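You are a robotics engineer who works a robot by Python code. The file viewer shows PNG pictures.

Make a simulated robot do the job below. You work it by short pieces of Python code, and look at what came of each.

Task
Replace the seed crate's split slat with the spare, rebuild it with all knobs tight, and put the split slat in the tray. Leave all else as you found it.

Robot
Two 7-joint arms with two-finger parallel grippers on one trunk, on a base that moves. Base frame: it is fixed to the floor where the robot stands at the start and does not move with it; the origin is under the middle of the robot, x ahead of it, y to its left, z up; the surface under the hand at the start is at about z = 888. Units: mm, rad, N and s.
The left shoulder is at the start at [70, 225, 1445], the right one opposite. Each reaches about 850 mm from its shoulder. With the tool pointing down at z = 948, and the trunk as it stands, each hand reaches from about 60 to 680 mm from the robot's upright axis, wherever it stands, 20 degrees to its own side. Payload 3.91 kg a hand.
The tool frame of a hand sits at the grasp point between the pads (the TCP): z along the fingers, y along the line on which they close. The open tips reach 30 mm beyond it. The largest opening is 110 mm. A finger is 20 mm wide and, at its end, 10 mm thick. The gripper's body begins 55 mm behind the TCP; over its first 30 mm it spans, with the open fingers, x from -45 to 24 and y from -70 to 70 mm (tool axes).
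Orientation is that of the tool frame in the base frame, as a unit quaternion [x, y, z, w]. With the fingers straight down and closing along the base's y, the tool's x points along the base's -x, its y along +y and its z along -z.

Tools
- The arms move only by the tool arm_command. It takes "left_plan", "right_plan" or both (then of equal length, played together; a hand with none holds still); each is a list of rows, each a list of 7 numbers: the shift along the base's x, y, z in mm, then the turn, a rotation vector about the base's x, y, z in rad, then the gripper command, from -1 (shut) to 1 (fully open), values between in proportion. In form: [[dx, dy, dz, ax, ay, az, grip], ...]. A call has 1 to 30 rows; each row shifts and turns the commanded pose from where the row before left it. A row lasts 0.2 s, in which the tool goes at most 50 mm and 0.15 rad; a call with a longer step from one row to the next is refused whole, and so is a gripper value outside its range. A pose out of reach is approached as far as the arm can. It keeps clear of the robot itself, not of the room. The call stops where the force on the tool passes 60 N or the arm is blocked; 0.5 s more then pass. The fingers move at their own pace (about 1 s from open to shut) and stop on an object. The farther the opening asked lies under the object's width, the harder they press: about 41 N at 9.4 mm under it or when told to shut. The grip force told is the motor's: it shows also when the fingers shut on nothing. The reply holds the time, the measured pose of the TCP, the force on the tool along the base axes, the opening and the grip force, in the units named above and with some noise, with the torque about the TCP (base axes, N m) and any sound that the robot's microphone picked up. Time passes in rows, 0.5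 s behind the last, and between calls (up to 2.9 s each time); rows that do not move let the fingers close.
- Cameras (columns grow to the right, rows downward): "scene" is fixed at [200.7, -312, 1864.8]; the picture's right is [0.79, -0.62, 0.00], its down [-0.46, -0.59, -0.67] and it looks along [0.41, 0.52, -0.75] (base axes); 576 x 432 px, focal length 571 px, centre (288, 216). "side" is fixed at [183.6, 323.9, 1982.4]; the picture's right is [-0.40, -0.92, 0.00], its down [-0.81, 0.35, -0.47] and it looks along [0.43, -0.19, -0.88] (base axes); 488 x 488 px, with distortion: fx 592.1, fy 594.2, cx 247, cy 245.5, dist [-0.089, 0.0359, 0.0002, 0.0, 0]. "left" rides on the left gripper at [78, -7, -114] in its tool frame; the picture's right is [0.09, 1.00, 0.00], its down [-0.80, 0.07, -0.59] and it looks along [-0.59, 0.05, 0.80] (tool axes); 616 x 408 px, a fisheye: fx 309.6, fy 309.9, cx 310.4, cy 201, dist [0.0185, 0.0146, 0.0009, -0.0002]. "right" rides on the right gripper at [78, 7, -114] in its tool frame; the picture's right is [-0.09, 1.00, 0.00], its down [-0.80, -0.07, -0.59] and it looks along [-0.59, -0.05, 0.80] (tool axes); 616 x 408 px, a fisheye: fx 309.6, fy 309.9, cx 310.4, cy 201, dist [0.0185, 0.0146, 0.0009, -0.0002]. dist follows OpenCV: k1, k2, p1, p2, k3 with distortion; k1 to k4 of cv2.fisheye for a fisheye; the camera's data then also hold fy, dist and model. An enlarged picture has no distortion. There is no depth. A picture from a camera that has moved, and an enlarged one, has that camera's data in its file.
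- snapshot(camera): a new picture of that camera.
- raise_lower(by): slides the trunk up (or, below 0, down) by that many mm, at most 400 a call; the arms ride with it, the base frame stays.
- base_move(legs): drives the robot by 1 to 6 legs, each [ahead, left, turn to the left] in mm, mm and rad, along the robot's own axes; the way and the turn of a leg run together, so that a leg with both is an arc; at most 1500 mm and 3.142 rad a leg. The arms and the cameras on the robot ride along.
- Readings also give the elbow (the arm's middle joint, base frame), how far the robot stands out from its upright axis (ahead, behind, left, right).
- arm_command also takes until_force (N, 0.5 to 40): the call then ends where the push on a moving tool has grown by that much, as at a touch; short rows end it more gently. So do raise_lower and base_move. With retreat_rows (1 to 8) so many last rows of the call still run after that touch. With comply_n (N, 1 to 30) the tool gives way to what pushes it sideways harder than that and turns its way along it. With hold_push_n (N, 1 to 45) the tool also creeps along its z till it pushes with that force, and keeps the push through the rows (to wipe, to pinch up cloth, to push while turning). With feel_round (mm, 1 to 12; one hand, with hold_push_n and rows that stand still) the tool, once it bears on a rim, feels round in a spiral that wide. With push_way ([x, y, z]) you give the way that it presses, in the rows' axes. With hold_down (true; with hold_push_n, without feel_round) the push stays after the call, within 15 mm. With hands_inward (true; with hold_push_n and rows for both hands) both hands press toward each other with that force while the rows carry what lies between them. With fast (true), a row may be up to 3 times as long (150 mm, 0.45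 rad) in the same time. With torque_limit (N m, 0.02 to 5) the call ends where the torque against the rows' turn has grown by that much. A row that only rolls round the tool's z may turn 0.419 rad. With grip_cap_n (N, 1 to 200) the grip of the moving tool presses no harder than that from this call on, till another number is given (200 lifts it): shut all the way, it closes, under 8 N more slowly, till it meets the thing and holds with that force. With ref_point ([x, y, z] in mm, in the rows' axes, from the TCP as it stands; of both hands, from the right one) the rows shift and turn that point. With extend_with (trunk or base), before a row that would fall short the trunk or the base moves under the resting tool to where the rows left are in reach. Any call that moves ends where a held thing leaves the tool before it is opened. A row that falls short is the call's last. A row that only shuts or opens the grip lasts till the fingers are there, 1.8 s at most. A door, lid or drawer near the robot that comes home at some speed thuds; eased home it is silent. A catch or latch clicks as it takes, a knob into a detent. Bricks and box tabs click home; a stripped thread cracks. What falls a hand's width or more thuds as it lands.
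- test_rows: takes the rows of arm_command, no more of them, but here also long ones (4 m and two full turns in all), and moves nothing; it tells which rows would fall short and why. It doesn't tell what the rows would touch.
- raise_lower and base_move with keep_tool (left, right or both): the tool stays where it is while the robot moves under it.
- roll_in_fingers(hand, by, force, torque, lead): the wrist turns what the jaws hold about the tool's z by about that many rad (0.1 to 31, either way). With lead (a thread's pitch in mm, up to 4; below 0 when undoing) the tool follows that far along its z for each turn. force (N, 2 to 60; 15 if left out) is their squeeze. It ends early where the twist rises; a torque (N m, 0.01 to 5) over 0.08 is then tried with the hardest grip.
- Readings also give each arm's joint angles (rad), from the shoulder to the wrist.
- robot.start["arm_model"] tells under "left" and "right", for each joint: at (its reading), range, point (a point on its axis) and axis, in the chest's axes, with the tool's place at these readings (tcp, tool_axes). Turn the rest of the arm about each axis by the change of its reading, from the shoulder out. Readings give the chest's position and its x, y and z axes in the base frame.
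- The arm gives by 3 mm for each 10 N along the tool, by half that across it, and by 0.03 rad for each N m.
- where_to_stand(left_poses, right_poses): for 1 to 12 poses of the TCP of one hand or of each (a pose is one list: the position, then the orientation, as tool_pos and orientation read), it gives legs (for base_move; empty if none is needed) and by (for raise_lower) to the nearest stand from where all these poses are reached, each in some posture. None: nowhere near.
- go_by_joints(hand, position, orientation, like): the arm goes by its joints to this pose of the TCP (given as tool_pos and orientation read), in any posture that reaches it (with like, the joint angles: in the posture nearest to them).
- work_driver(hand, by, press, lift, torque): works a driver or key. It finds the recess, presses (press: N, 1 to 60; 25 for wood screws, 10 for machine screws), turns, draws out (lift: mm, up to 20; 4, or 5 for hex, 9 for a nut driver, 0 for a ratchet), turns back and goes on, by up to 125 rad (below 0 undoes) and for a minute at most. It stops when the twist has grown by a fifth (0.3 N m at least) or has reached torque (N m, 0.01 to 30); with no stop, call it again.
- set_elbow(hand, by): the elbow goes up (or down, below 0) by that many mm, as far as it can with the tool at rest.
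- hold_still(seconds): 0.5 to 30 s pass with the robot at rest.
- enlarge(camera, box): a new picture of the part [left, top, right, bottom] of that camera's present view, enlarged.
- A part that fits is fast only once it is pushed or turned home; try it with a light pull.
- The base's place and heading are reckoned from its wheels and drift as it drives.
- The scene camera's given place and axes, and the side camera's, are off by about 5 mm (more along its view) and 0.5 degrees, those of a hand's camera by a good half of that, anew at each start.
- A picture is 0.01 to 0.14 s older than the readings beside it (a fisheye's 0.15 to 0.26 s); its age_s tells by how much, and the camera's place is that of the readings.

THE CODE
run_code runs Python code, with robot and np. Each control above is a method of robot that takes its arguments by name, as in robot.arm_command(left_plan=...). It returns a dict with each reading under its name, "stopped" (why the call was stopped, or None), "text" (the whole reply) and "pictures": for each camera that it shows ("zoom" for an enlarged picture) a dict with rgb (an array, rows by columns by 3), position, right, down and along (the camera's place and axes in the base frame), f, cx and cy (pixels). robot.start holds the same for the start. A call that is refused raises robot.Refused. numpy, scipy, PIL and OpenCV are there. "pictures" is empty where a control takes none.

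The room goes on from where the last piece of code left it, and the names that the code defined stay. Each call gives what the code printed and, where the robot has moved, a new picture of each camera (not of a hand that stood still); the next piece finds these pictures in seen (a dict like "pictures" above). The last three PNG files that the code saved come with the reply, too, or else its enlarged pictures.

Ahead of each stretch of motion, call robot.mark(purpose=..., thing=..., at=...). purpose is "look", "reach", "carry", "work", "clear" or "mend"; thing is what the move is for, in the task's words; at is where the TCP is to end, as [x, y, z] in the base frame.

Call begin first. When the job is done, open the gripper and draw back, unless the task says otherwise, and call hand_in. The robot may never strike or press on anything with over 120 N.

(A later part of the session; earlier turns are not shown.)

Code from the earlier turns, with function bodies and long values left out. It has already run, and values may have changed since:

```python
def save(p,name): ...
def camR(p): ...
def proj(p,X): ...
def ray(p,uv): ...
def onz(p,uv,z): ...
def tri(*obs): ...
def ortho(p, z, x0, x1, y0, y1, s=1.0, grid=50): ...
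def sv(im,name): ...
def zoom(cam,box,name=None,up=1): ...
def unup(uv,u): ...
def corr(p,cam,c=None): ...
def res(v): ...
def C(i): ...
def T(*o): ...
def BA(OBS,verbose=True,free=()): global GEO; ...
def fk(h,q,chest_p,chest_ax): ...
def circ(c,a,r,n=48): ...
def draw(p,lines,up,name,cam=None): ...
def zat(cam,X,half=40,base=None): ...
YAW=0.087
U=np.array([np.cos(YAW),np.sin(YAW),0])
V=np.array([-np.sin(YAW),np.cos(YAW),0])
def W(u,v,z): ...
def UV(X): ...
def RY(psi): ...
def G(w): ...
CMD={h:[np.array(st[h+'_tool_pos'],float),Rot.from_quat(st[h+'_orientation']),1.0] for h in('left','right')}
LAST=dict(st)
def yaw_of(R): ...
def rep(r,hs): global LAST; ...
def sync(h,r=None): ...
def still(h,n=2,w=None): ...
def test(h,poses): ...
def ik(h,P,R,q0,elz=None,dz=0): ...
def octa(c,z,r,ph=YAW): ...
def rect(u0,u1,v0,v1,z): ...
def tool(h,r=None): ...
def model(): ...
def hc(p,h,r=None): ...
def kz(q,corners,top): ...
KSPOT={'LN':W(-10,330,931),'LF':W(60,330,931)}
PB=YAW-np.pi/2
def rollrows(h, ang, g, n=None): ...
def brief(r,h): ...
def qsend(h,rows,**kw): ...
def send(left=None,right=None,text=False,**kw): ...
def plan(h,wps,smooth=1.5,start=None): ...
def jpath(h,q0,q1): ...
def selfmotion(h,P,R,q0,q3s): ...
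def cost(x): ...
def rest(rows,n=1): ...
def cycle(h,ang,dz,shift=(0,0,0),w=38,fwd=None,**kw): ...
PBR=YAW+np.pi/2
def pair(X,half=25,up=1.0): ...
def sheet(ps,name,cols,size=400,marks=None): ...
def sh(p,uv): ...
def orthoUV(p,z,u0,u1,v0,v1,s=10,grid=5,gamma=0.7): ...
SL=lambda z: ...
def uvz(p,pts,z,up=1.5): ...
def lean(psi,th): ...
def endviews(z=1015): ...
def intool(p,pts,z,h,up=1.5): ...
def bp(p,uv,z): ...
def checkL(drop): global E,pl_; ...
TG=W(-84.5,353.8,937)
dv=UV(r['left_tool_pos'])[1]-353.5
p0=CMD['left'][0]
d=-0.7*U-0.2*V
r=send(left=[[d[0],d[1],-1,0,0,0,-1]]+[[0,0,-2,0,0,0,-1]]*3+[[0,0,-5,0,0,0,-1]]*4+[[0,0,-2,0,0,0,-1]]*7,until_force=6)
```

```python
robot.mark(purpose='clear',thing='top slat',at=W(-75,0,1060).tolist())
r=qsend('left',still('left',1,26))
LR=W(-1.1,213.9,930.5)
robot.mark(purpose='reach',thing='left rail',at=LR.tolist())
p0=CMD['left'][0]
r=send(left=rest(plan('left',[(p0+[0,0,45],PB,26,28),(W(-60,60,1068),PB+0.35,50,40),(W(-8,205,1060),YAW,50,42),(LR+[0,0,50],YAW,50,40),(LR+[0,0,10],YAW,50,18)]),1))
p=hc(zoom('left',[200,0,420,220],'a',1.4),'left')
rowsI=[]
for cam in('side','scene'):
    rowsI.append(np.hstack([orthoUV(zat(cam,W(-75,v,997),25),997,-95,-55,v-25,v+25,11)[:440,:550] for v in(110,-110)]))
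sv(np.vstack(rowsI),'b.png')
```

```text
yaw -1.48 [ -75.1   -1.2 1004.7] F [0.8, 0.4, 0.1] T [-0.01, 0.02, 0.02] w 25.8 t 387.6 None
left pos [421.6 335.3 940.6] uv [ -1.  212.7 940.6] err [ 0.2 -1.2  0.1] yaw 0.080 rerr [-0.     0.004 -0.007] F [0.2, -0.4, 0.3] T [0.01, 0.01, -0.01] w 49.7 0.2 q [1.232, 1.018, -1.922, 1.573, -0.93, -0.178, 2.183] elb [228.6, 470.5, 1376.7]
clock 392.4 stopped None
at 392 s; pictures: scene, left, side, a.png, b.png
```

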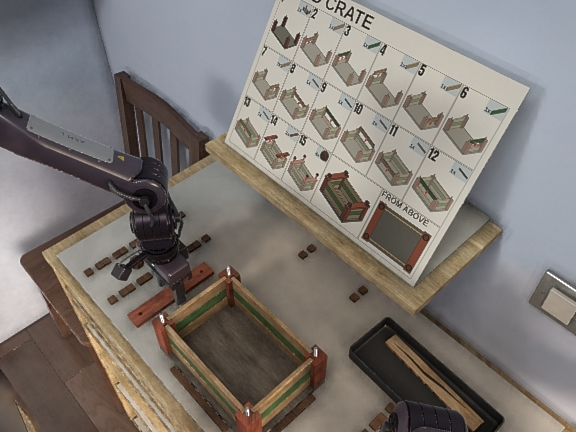

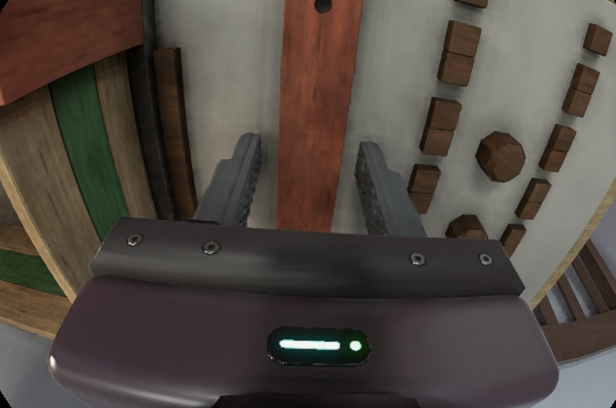

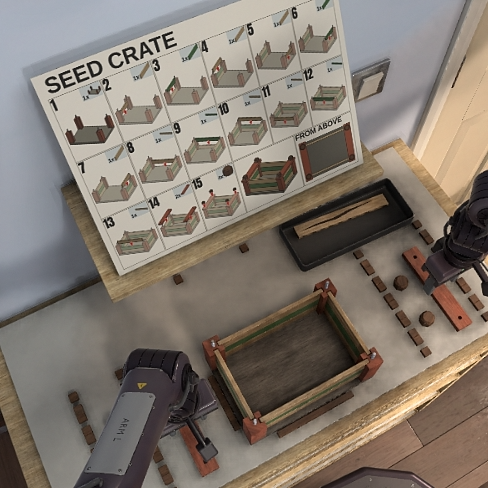

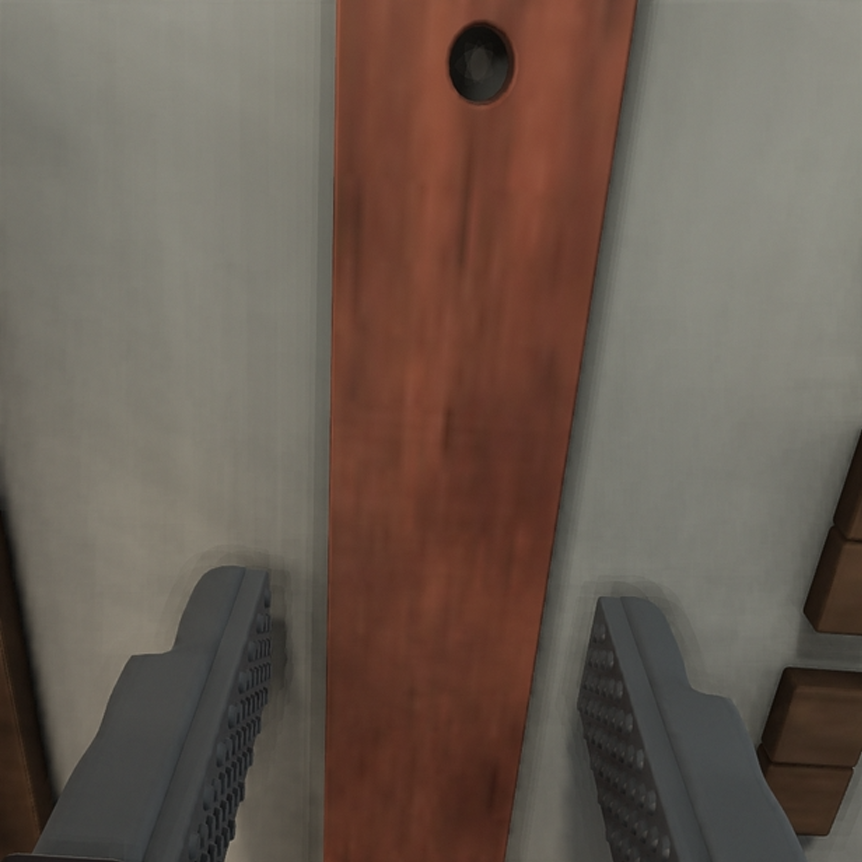

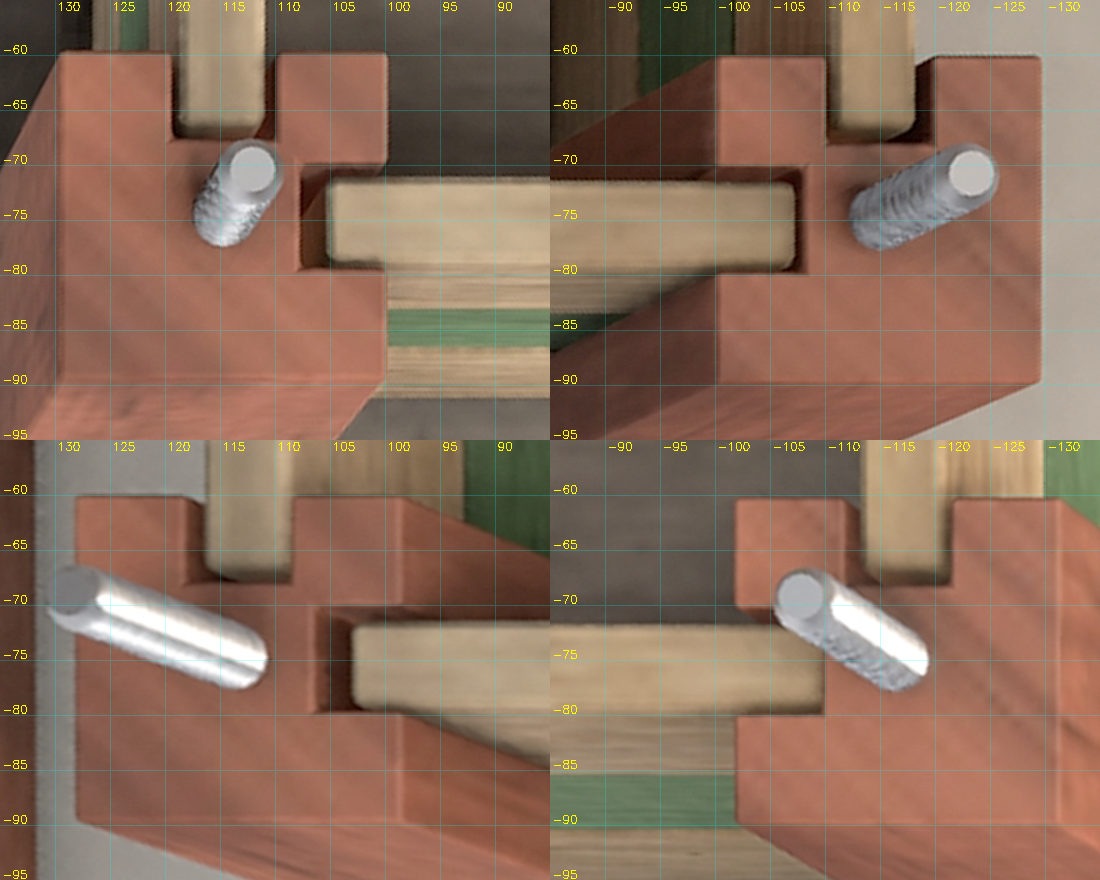

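```python
d=1.0*V
r=send(left=[[d[0],d[1],-6,0,0,0.003,G(50)],[0,0,-4,0,0,0,G(50)],[0,0,0,0,0,0,-1],[0,0,0,0,0,0,-1]])
zg=r['left_tool_pos'][2]
robot.mark(purpose='carry',thing='left rail',at=W(-0.8,116.3,1030).tolist())
p0=CMD['left'][0]
r=send(left=rest(plan('left',[(p0+[0,0,115],None,0,38),(W(-0.8,165,1070),None,0,35),(W(-0.8,116.3,1068),None,0,25),(W(-0.8,116.3,zg+126.5),None,0,8)]),1))
def checkRail(h,v,drop):
    P,R=tool(h);zt=P[2]-drop+10
    ph=hc(zoom(h,[215,0,405,120]),h)
    ims=[orthoUV(ph,zt,-90,-60,v-15,v+15,12,5),orthoUV(ph,1019,-90,-60,v-15,v+15,12,5)]
    row2=[]
    for cam,u in(('side',75),('scene',75),('side',-75),('scene',-75)):
        row2.append(orthoUV(zat(cam,W(u,v,1025),24),zt,u-22,u+22,v-22,v+22,8,5)[:350,:350])
    top=np.hstack([i[:350,:350] for i in ims]);sv(np.vstack([top,np.hstack(row2[:2]),np.hstack(row2[2:])]),'a.png');print('rail top z',zt)
checkRail('left',115,zg-897)
```

```text
left pos [421.8 337.4 931.1] uv [ -0.6 214.8 931.1] err [ 0.5 -0.1  0.6] yaw 0.090 rerr [0.006 0.    0.   ] F [-0.2, 0.9, 0.3] T [0.03, -0.02, 0.02] w 32.6 40.8 q [1.208, 1.0, -1.922, 1.543, -0.908, -0.183, 2.178] elb [234.6, 466.6, 1371.3]
clock 394.3 stopped None
left pos [ 430.3  238.8 1058.9] uv [  -0.7  115.8 1058.9] err [ 0.1 -0.5  1.3] yaw 0.090 rerr [0.006 0.002 0.   ] F [-0.4, 0.1, -0.5] T [0.03, 0.04, 0.0] w 32.6 40.7 q [1.457, 0.934, -1.806, 1.861, -1.279, -0.162, 2.571] elb [259.8, 455.7, 1408.8]
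clock 396.6 stopped None
rail top z 1034.8000000000002
at 397 s; pictures: scene, left, side, a.png
```

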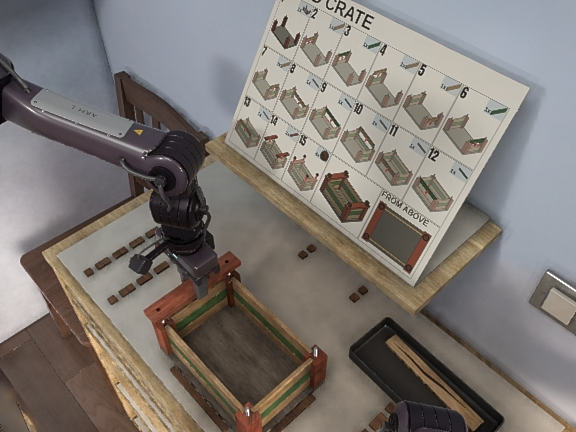

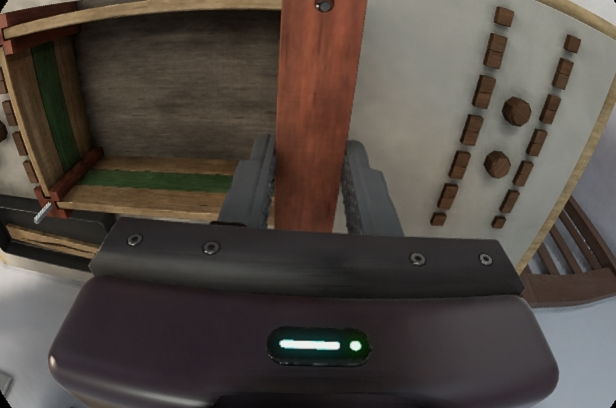

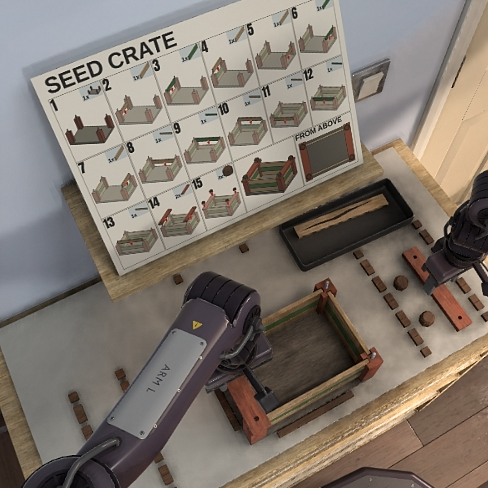

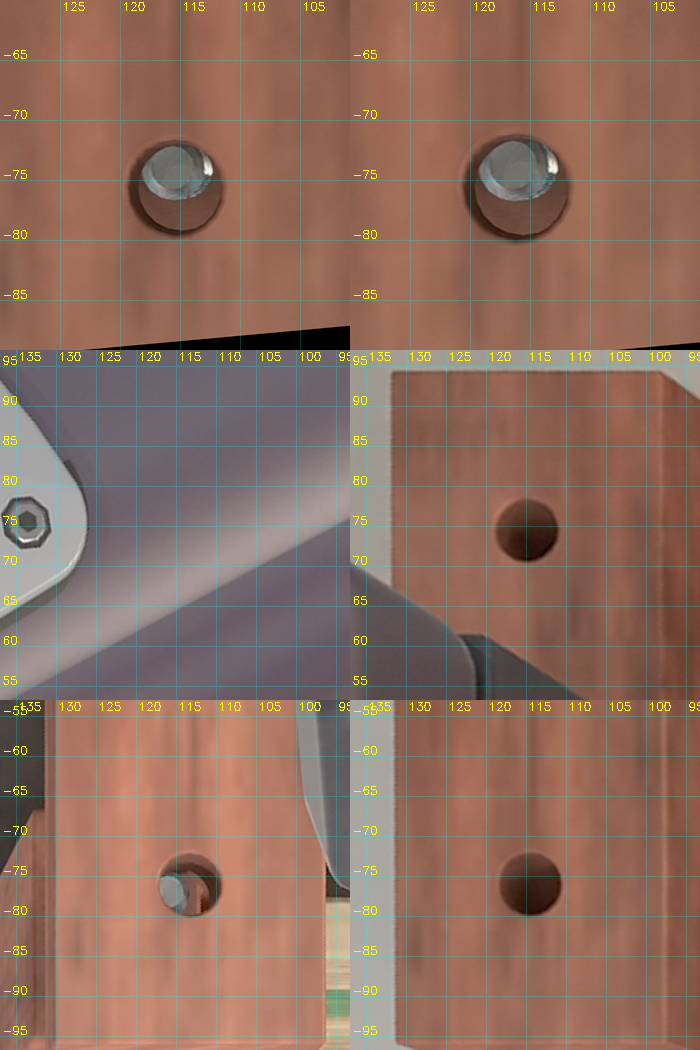

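```python
d=1.2*U+0.8*V
r=send(left=[[d[0],d[1],-2,0,0,-0.001,-1]]+[[0,0,-1.5,0,0,0,-1]]*5+[[0,0,-4,0,0,0,-1]]*4+[[0,0,-1.5,0,0,0,-1]]*7,until_force=5)
p=hc(zoom('left',[200,0,420,220],'a',1.4),'left')
```

```text
left pos [ 432.4  237.3 1029.4] uv [   1.2  114.1 1029.4] err [ 1.1 -2.9  0. ] yaw 0.090 rerr [0.006 0.002 0.001] F [-0.4, 0.2, -0.4] T [-0.02, 0.0, -0.02] w 32.6 40.7 q [1.398, 0.909, -1.822, 1.801, -1.216, -0.197, 2.531] elb [268.9, 449.7, 1395.6]
clock 400.1 stopped stopped in row 15 (left hand): the force on the tool changed by as much as was asked; the commanded pose now lies on the row's line, as far along as the tool got
at 400 s; pictures: scene, left, side, a.png
```

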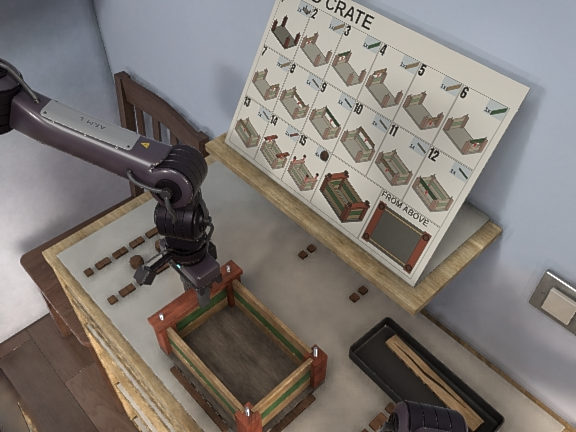

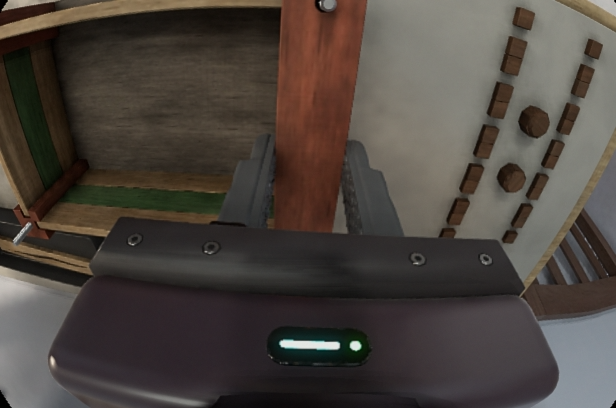

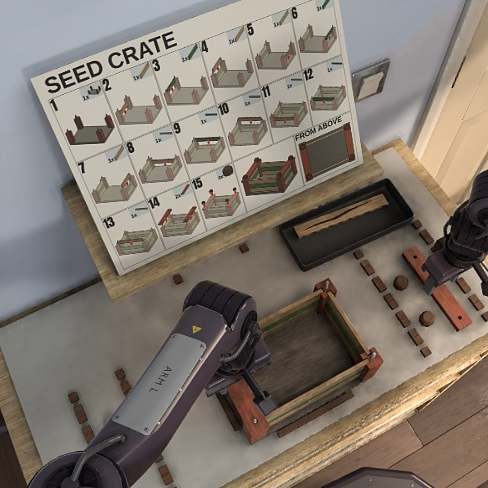

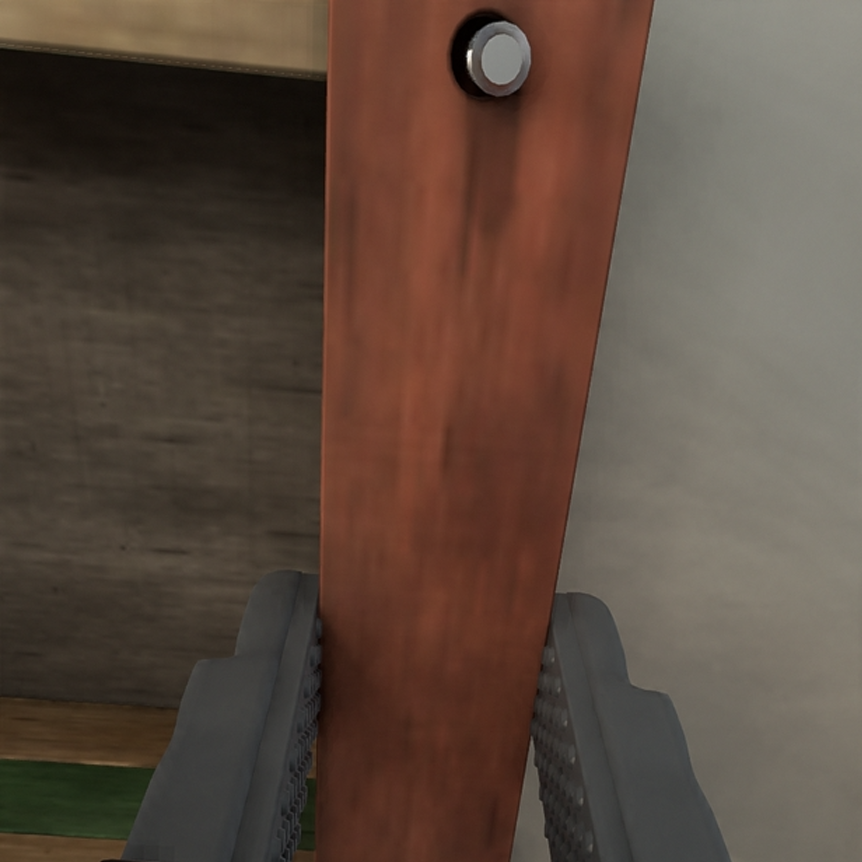

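```python
robot.mark(purpose='clear',thing='left rail',at=W(0,115,1060).tolist())
r=qsend('left',still('left',1,48))
KL=KSPOT['LF'].copy();KL[2]=932
robot.mark(purpose='reach',thing='far left knob',at=KL.tolist())
p0=CMD['left'][0]
r=send(left=rest(plan('left',[(p0+[0,0,32],YAW,48,22),(W(25,220,1058),YAW,40,42),(KL+[0,0,60],YAW,40,42),(KL+[0,0,26],YAW,40,20)]),1))
sync('right')
RR=W(0.7,-340.3,930.5)
robot.mark(purpose='reach',thing='right rail',at=RR.tolist())
r=send(right=plan('right',[(RR,YAW,48,9)])+[[0,0,0,0,0,0,-1],[0,0,0,0,0,0,-1]])
zg=r['right_tool_pos'][2]
robot.mark(purpose='carry',thing='right rail',at=W(0.9,-113.5,1030).tolist())
p0=CMD['right'][0]
r=send(right=rest(plan('right',[(p0+[0,0,45],None,0,28),(W(0.9,-200,1068),None,0,42),(W(0.9,-113.5,1068),None,0,32),(W(0.9,-113.5,zg+126.5),None,0,8)]),1))
checkRail('right',-115,zg-897)
```

```text
yaw 0.09 [   1.4  115.5 1027.2] F [0.1, 0.3, 0.3] T [-0.02, 0.02, -0.02] w 47.8 t 400.9 None
left pos [468.4 457.7 956.4] uv [ 56.2 330.6 956.4] err [ 1.6 -0.3 -1.6] yaw 0.086 rerr [ 0.004  0.004 -0.001] F [0.5, -0.3, -0.7] T [0.03, -0.05, -0.02] w 39.6 0.1 q [1.269, 1.042, -1.899, 1.213, -0.963, 0.047, 1.873] elb [225.7, 475.8, 1386.1]
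clock 403.4 stopped None
right pos [ 473.5 -215.1  930. ] uv [   2.9 -340.1  930. ] err [ 2.1  0.4 -0.5] yaw 0.088 rerr [-0.     0.002  0.001] F [-0.1, 0.0, 0.8] T [0.0, 0.07, 0.01] w 32.8 41.1 q [1.248, 0.644, -1.929, 1.395, -0.983, -0.161, 2.231] elb [306.3, -387.5, 1354.7]
clock 405.7 stopped None
right pos [ 451.3   10.7 1055.8] uv [   0.4 -113.3 1055.8] err [-0.6  0.2 -0.7] yaw 0.088 rerr [0.002 0.    0.001] F [-0.1, 0.1, 0.4] T [0.0, 0.04, 0.0] w 32.8 41.0 q [1.442, 0.164, -1.808, 1.457, -1.293, -0.101, 2.777] elb [363.6, -256.2, 1401.9]
clock 408.6 stopped None
rail top z 1032.8
at 409 s; pictures: scene, right, left, side, a.png
```

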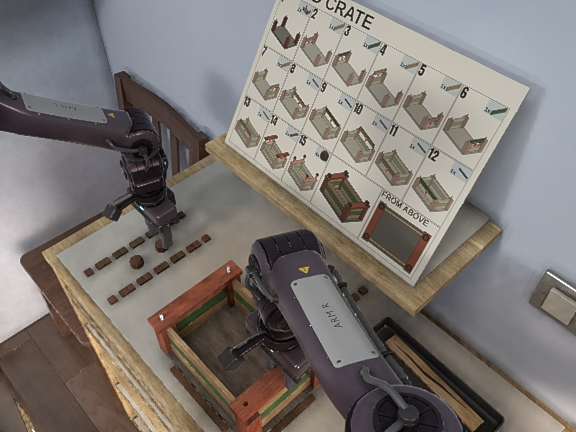

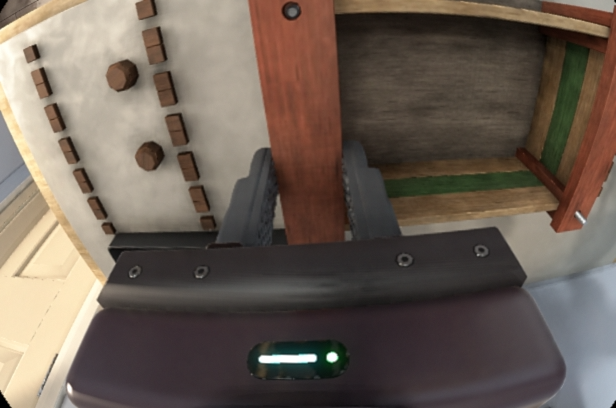

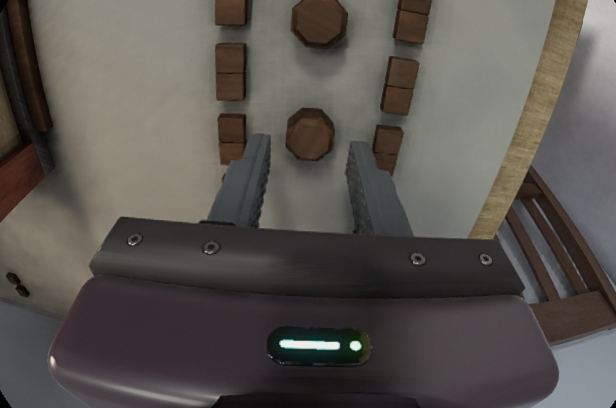

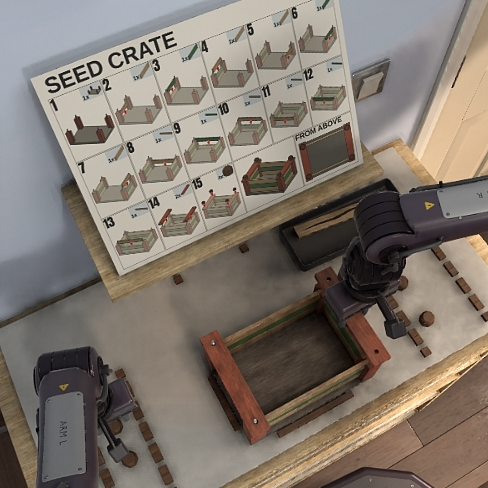

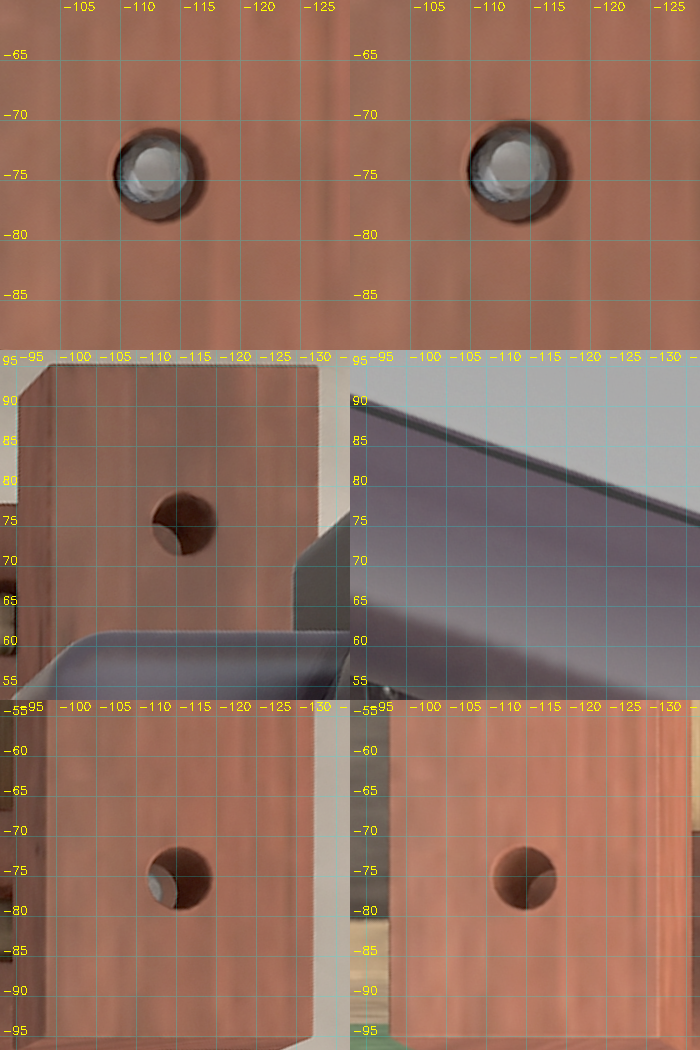

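```python
d=0.2*U
r=send(right=[[d[0],d[1],-2,0,0,0.001,-1]]+[[0,0,-1.5,0,0,0,-1]]*4+[[0,0,-4,0,0,0,-1]]*4+[[0,0,-1.5,0,0,0,-1]]*7,until_force=5)
p=hc(zoom('right',[200,0,420,220],'a',1.4),'right')
```

```text
right pos [ 451.8   11.5 1030.1] uv [   0.9 -112.5 1030.1] err [-0.3  1.   0. ] yaw 0.088 rerr [0.002 0.    0.   ] F [0.1, 0.5, -0.1] T [-0.03, 0.04, 0.02] w 32.8 41.5 q [1.393, 0.148, -1.834, 1.403, -1.25, -0.129, 2.738] elb [362.9, -250.2, 1384.2]
clock 411.8 stopped stopped in row 14 (right hand): the force on the tool changed by as much as was asked; the commanded pose now lies on the row's line, as far along as the tool got
at 412 s; pictures: scene, right, side, a.png
```

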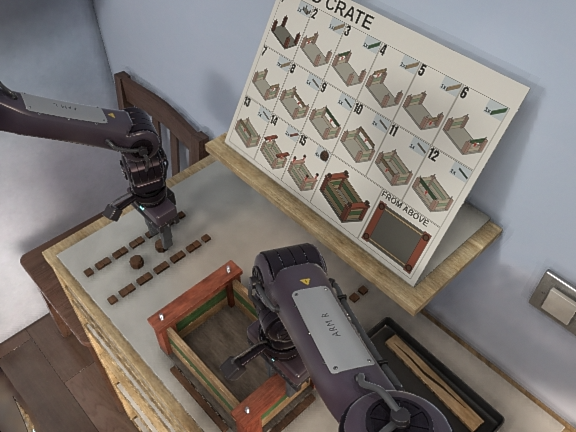

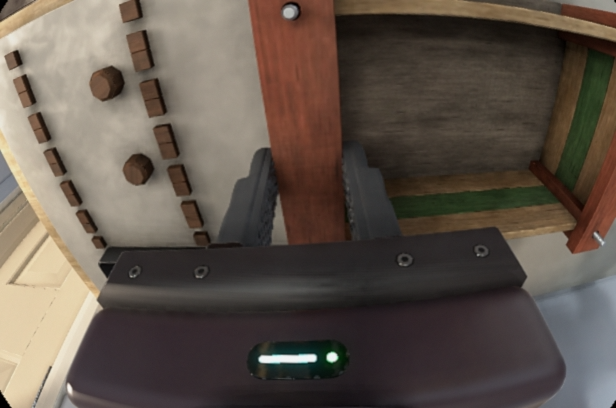

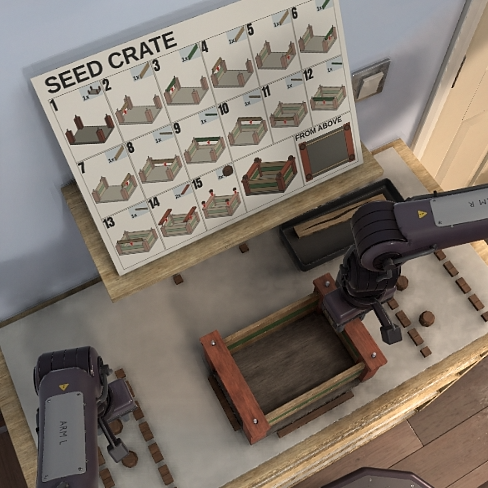

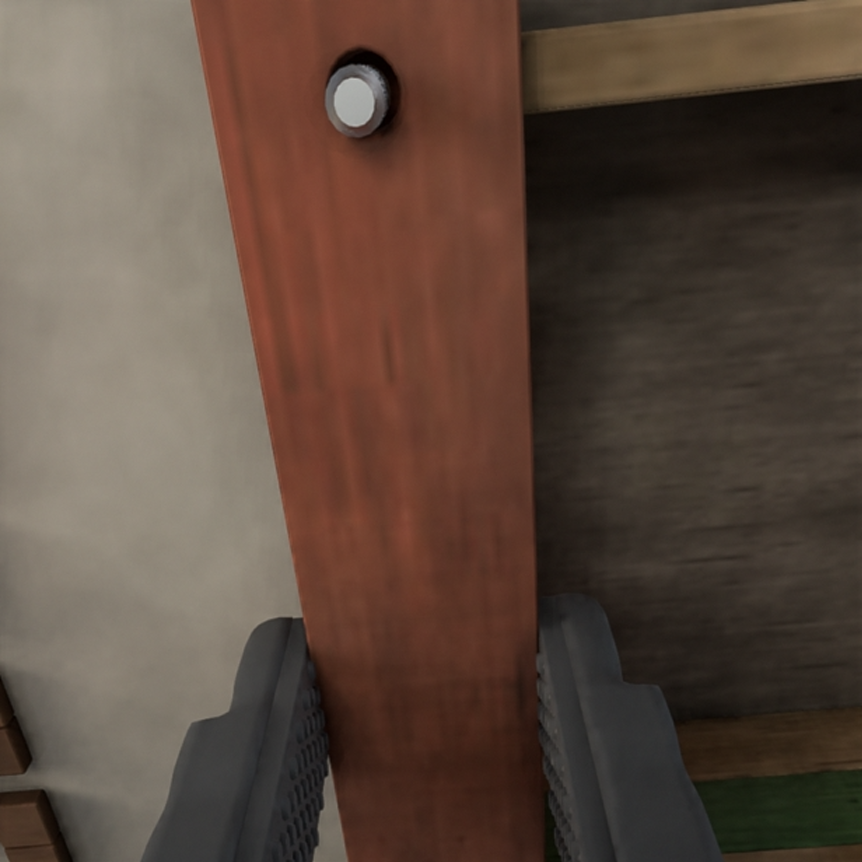

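```python
robot.mark(purpose='clear',thing='right rail',at=W(0,-115,1060).tolist())
r=qsend('right',still('right',1,48))
KG=KSPOT['RN'].copy();KG[2]=932.5
robot.mark(purpose='reach',thing='near right knob',at=KG.tolist())
p0=CMD['right'][0]
r=send(right=rest(plan('right',[(p0+[0,0,32],YAW,48,22),(W(-20,-205,1058),0.8,40,42),(KG+[0,0,60],PBR,40,42),(KG+[0,0,8],PBR,40,20)]),1))
p=hc(zoom('right',[250,90,370,210],'a',1.4),'right')
```

```text
yaw 0.09 [   1.5 -112.3 1029.8] F [0.4, 0.2, 0.4] T [-0.02, 0.01, 0.01] w 47.6 t 412.8 None
right pos [ 422.  -161.5  940.7] uv [ -43.8 -282.3  940.7] err [0.9 1.2 0.2] yaw 1.654 rerr [-0.003  0.006 -0.004] F [-0.7, 0.9, 0.4] T [0.04, -0.02, 0.01] w 39.5 0.1 q [1.396, 0.545, -2.169, 1.611, -0.888, -0.175, 0.967] elb [329.1, -366.2, 1387.9]
clock 416.4 stopped None
at 416 s; pictures: scene, right, side, a.png
```

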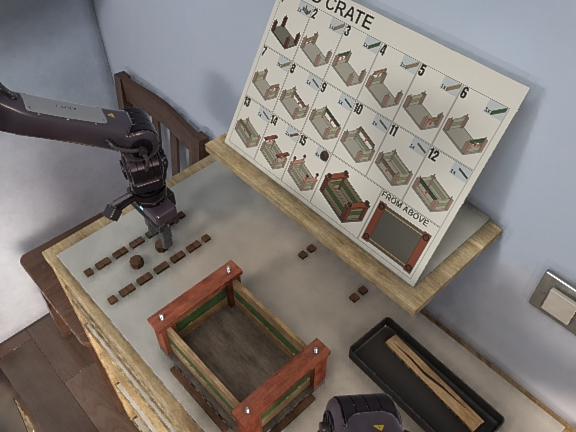

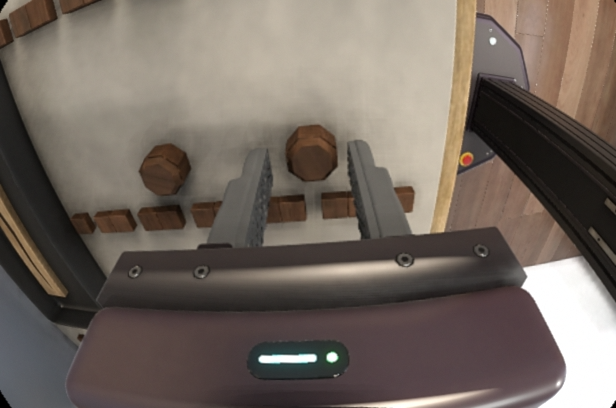

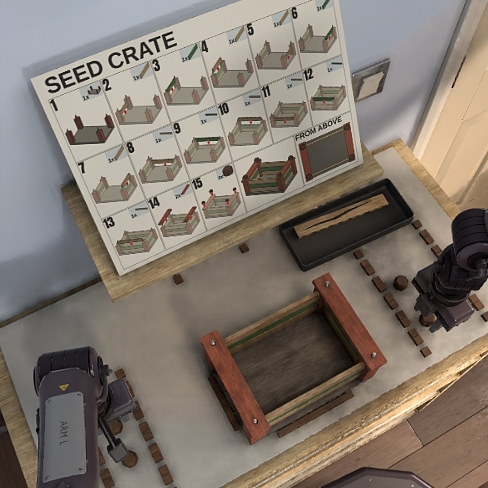

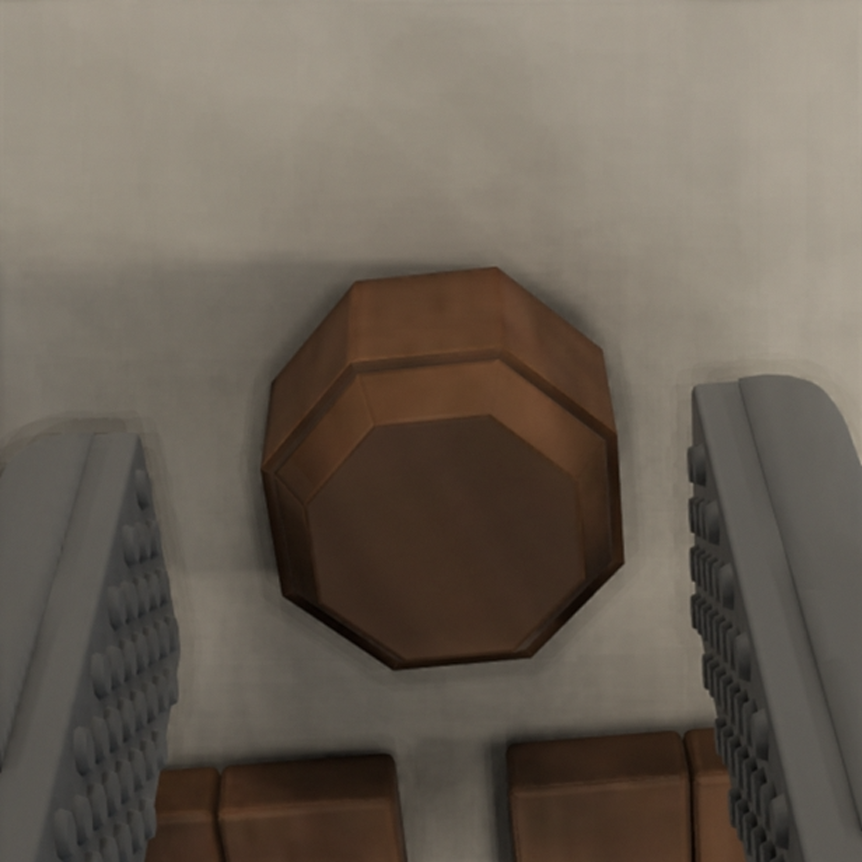

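```python
def topc(p,pts,z,up=1.4): return np.mean([onz(p,unup(t,up),z) for t in pts],0)
k=topc(p,[(375,426),(492,415),(577,482),(586,577),(512,652),(398,660),(316,600),(307,505)],916);print(UV(k))
d=k-np.array(LAST['right_tool_pos']);d[2]=0;print(d)
r=send(right=[[d[0],d[1],-5,0,0,0,G(40)],[0,0,-3,0,0,0,G(40)],[0,0,0,0,0,0,-1],[0,0,0,0,0,0,-1]])
zg=r['right_tool_pos'][2]
SRN=W(-74.2,-113.4,0)
robot.mark(purpose='carry',thing='near right knob',at=(SRN+[0,0,1048]).tolist())
p0=CMD['right'][0];PS0=YAW+0.393+np.pi
r=send(right=rest(plan('right',[(p0+[0,0,40],None,0,28),(W(-60,-195,1068),2.7,0,42),(SRN+[0,0,1070],PS0,0,30),(SRN+[0,0,zg+126.5],PS0,0,7)]),2))
p=hc(zoom('right',[250,70,380,210],'a',1.4),'right')
PP=pair(W(-75,-115,1028),24);sheet(list(PP),'b.png',2,430)
```

```text
[ -45.5 -283.8  916. ]
[-1.55734337 -1.64926941  0.        ]
right pos [ 420.3 -164.5  932.2] uv [ -45.7 -285.1  932.2] err [ 0.8 -0.2 -0.3] yaw 1.654 rerr [-0.002  0.004 -0.004] F [-0.6, 0.4, -0.3] T [0.0, -0.01, 0.01] w 26.0 41.1 q [1.381, 0.545, -2.175, 1.595, -0.871, -0.18, 0.953] elb [328.9, -365.2, 1380.7]
clock 418.0 stopped None
right pos [ 377.5    4.3 1057.7] uv [ -73.7 -113.2 1057.7] err [ 0.5  0.2 -1. ] yaw -2.661 rerr [ 0.    -0.002  0.001] F [-0.3, -0.5, -0.4] T [0.0, -0.05, 0.0] w 26.0 41.1 q [1.749, 0.084, -2.175, 1.806, -0.958, 0.037, -0.368] elb [368.5, -233.3, 1489.4]
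clock 422.3 stopped None
at 422 s; pictures: scene, right, side, a.png, b.png
```

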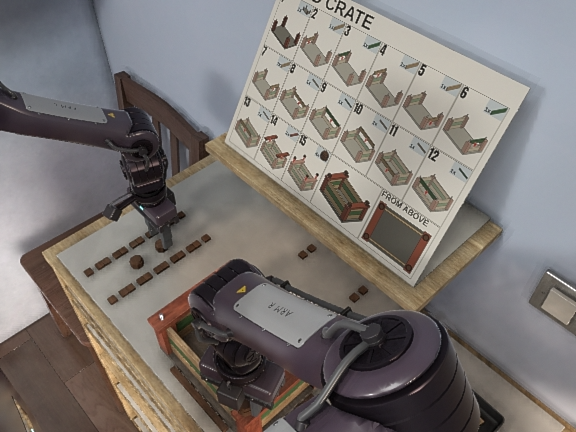

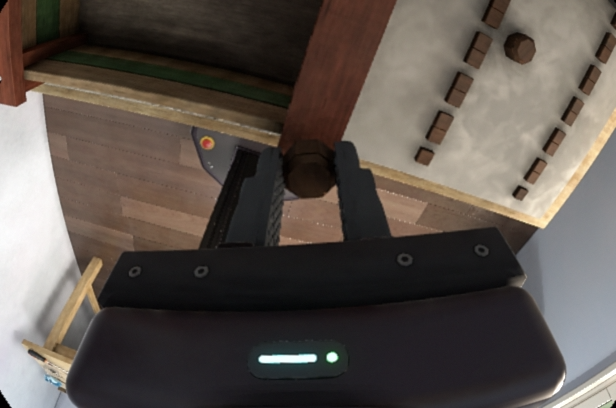

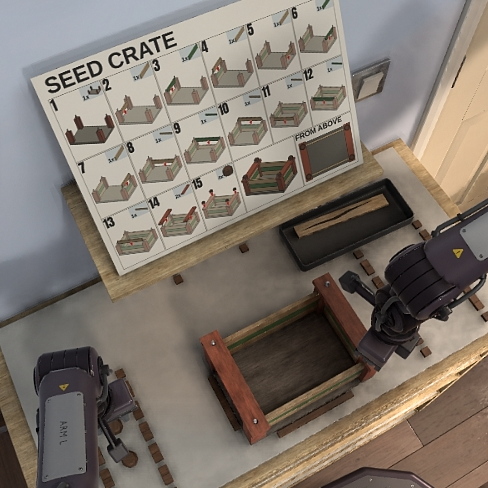

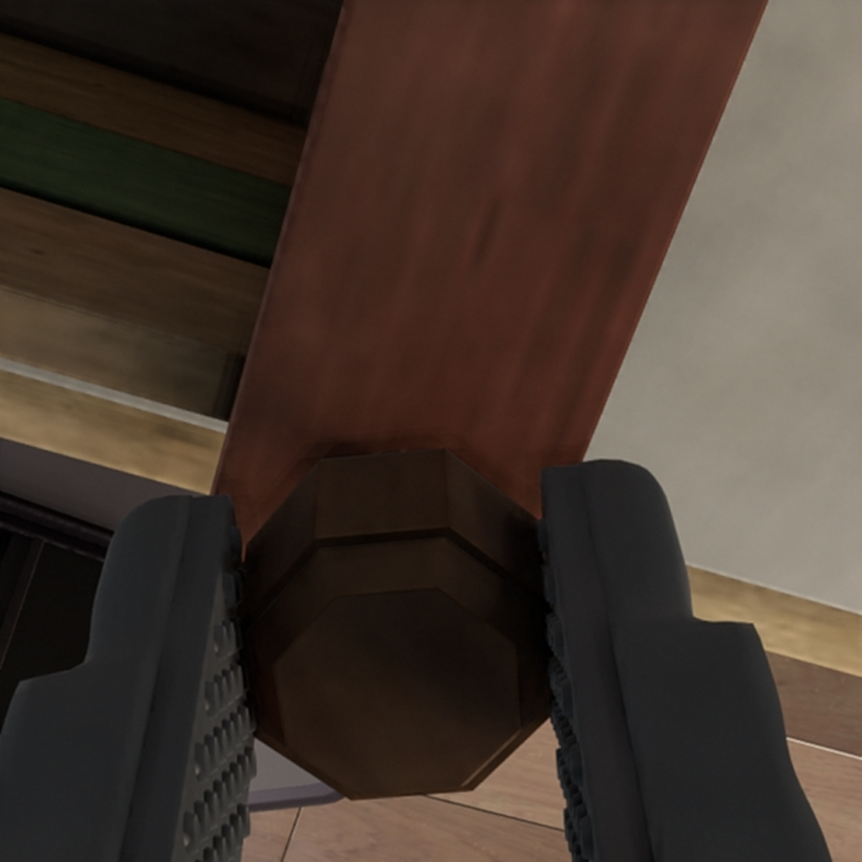

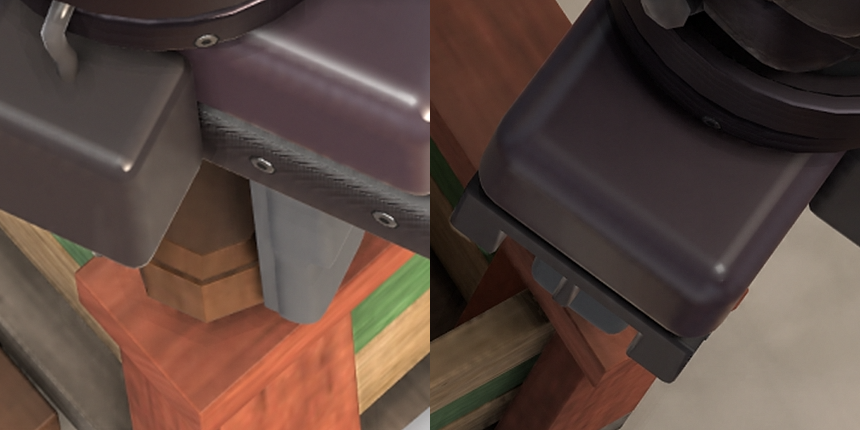

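```python
P,R=tool('right')
k=topc(p,[(331,597),(438,588),(516,643),(520,727),(459,785),(357,793),(281,736),(272,664)],P[2]-(zg-916))
print('knob',UV(k),'in tool',R.inv().apply(k-P))
print('rail edges',uvz(p,[(343,10),(218,480),(765,10),(585,455)],1007,1.4))
pz=hc(zoom('right',[250,90,370,210]),'right')
k0=topc(pz,[(350,529),(472,520),(566,583),(573,688),(505,757),(380,768),(290,703),(275,610)],P[2]-(1040.9-1026.6));print('earlier in tool',R.inv().apply(k0-P),'-> stud',UV(W(-74.1,-113,0)+(k0-P)*[1,1,0]))
print('near slat inner top edge',uvz(p,[(20,290),(200,342)],994.5,1.4),'outer',uvz(p,[(20,368),(200,412)],994.5,1.4))
```

```text
knob [ -76.8 -114.3 1041.5] in tool [-3.23669625 -0.22513014 16.19363629]
rail edges [[-33.5, -96.3], [-79.0, -96.4], [-23.0, -130.5], [-65.8, -130.3]]
earlier in tool [-0.93132316 -0.08422614 14.29817894] -> stud [ -75.  -113.3    0. ]
near slat inner top edge [[-70.7, -73.1], [-70.7, -91.5]] outer [[-78.9, -74.5], [-78.1, -93.3]]
at 422 s; pictures: 338_zoom.png
```

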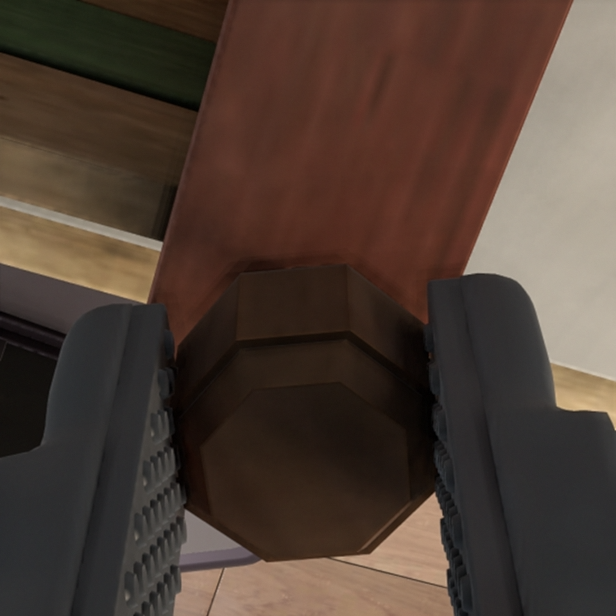

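```python
d=1.9*U+0.8*V
r=send(right=[[d[0],d[1],-1,0,0,0,-1]]+[[0,0,-1.5,0,0,0,-1]]*11,until_force=4)
```

```text
right pos [ 379.     6.  1053.8] uv [ -72.1 -111.7 1053.8] err [0.1 1.  0. ] yaw -2.661 rerr [ 0.    -0.002  0.001] F [-0.6, 0.5, -1.1] T [-0.01, 0.05, 0.04] w 26.0 41.3 q [1.74, 0.077, -2.178, 1.792, -0.956, 0.037, -0.375] elb [366.5, -233.0, 1484.0]
clock 423.7 stopped stopped in row 4 (right hand): the force on the tool changed by as much as was asked; the commanded pose now lies on the row's line, as far along as the tool got
at 424 s; pictures: scene, right, side
```

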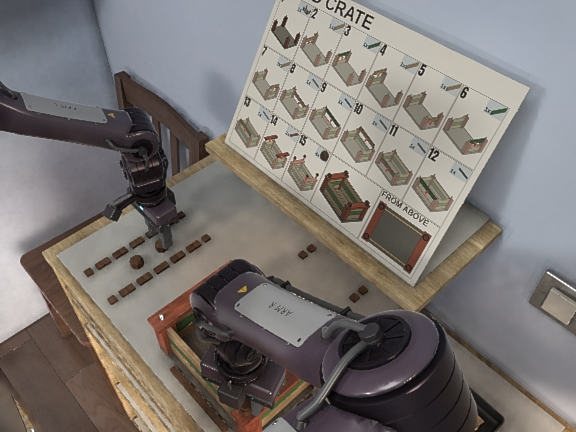

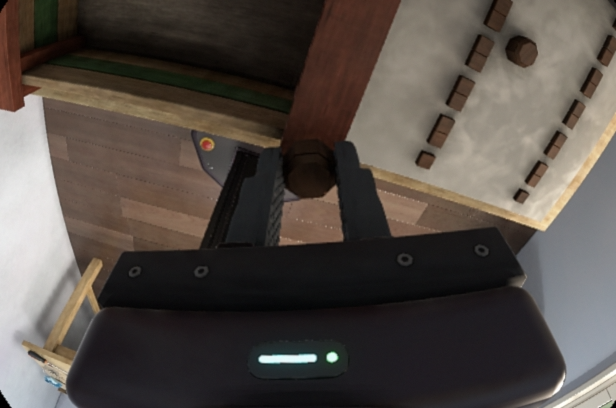

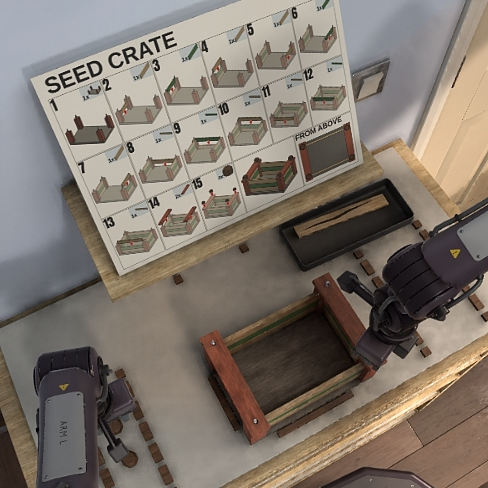

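```python
P,R=tool('right');zb=P[2]-(zg-897)
ps=zat('scene',W(-75,-115,1022),20)
draw(ps,[octa(W(-75,-115,0),zb,14,yaw_of(R)+np.pi/8),octa(W(-75,-115,0),zb+14,14,yaw_of(R)+np.pi/8),rect(-94,94,-131.5,-97.5,1007)],2,'a.png')
p=hc(zoom('right',[250,70,380,210],'b',1.4),'right');print(zb)
```

```text
1018.5999999999999
at 424 s; pictures: a.png, b.png
```

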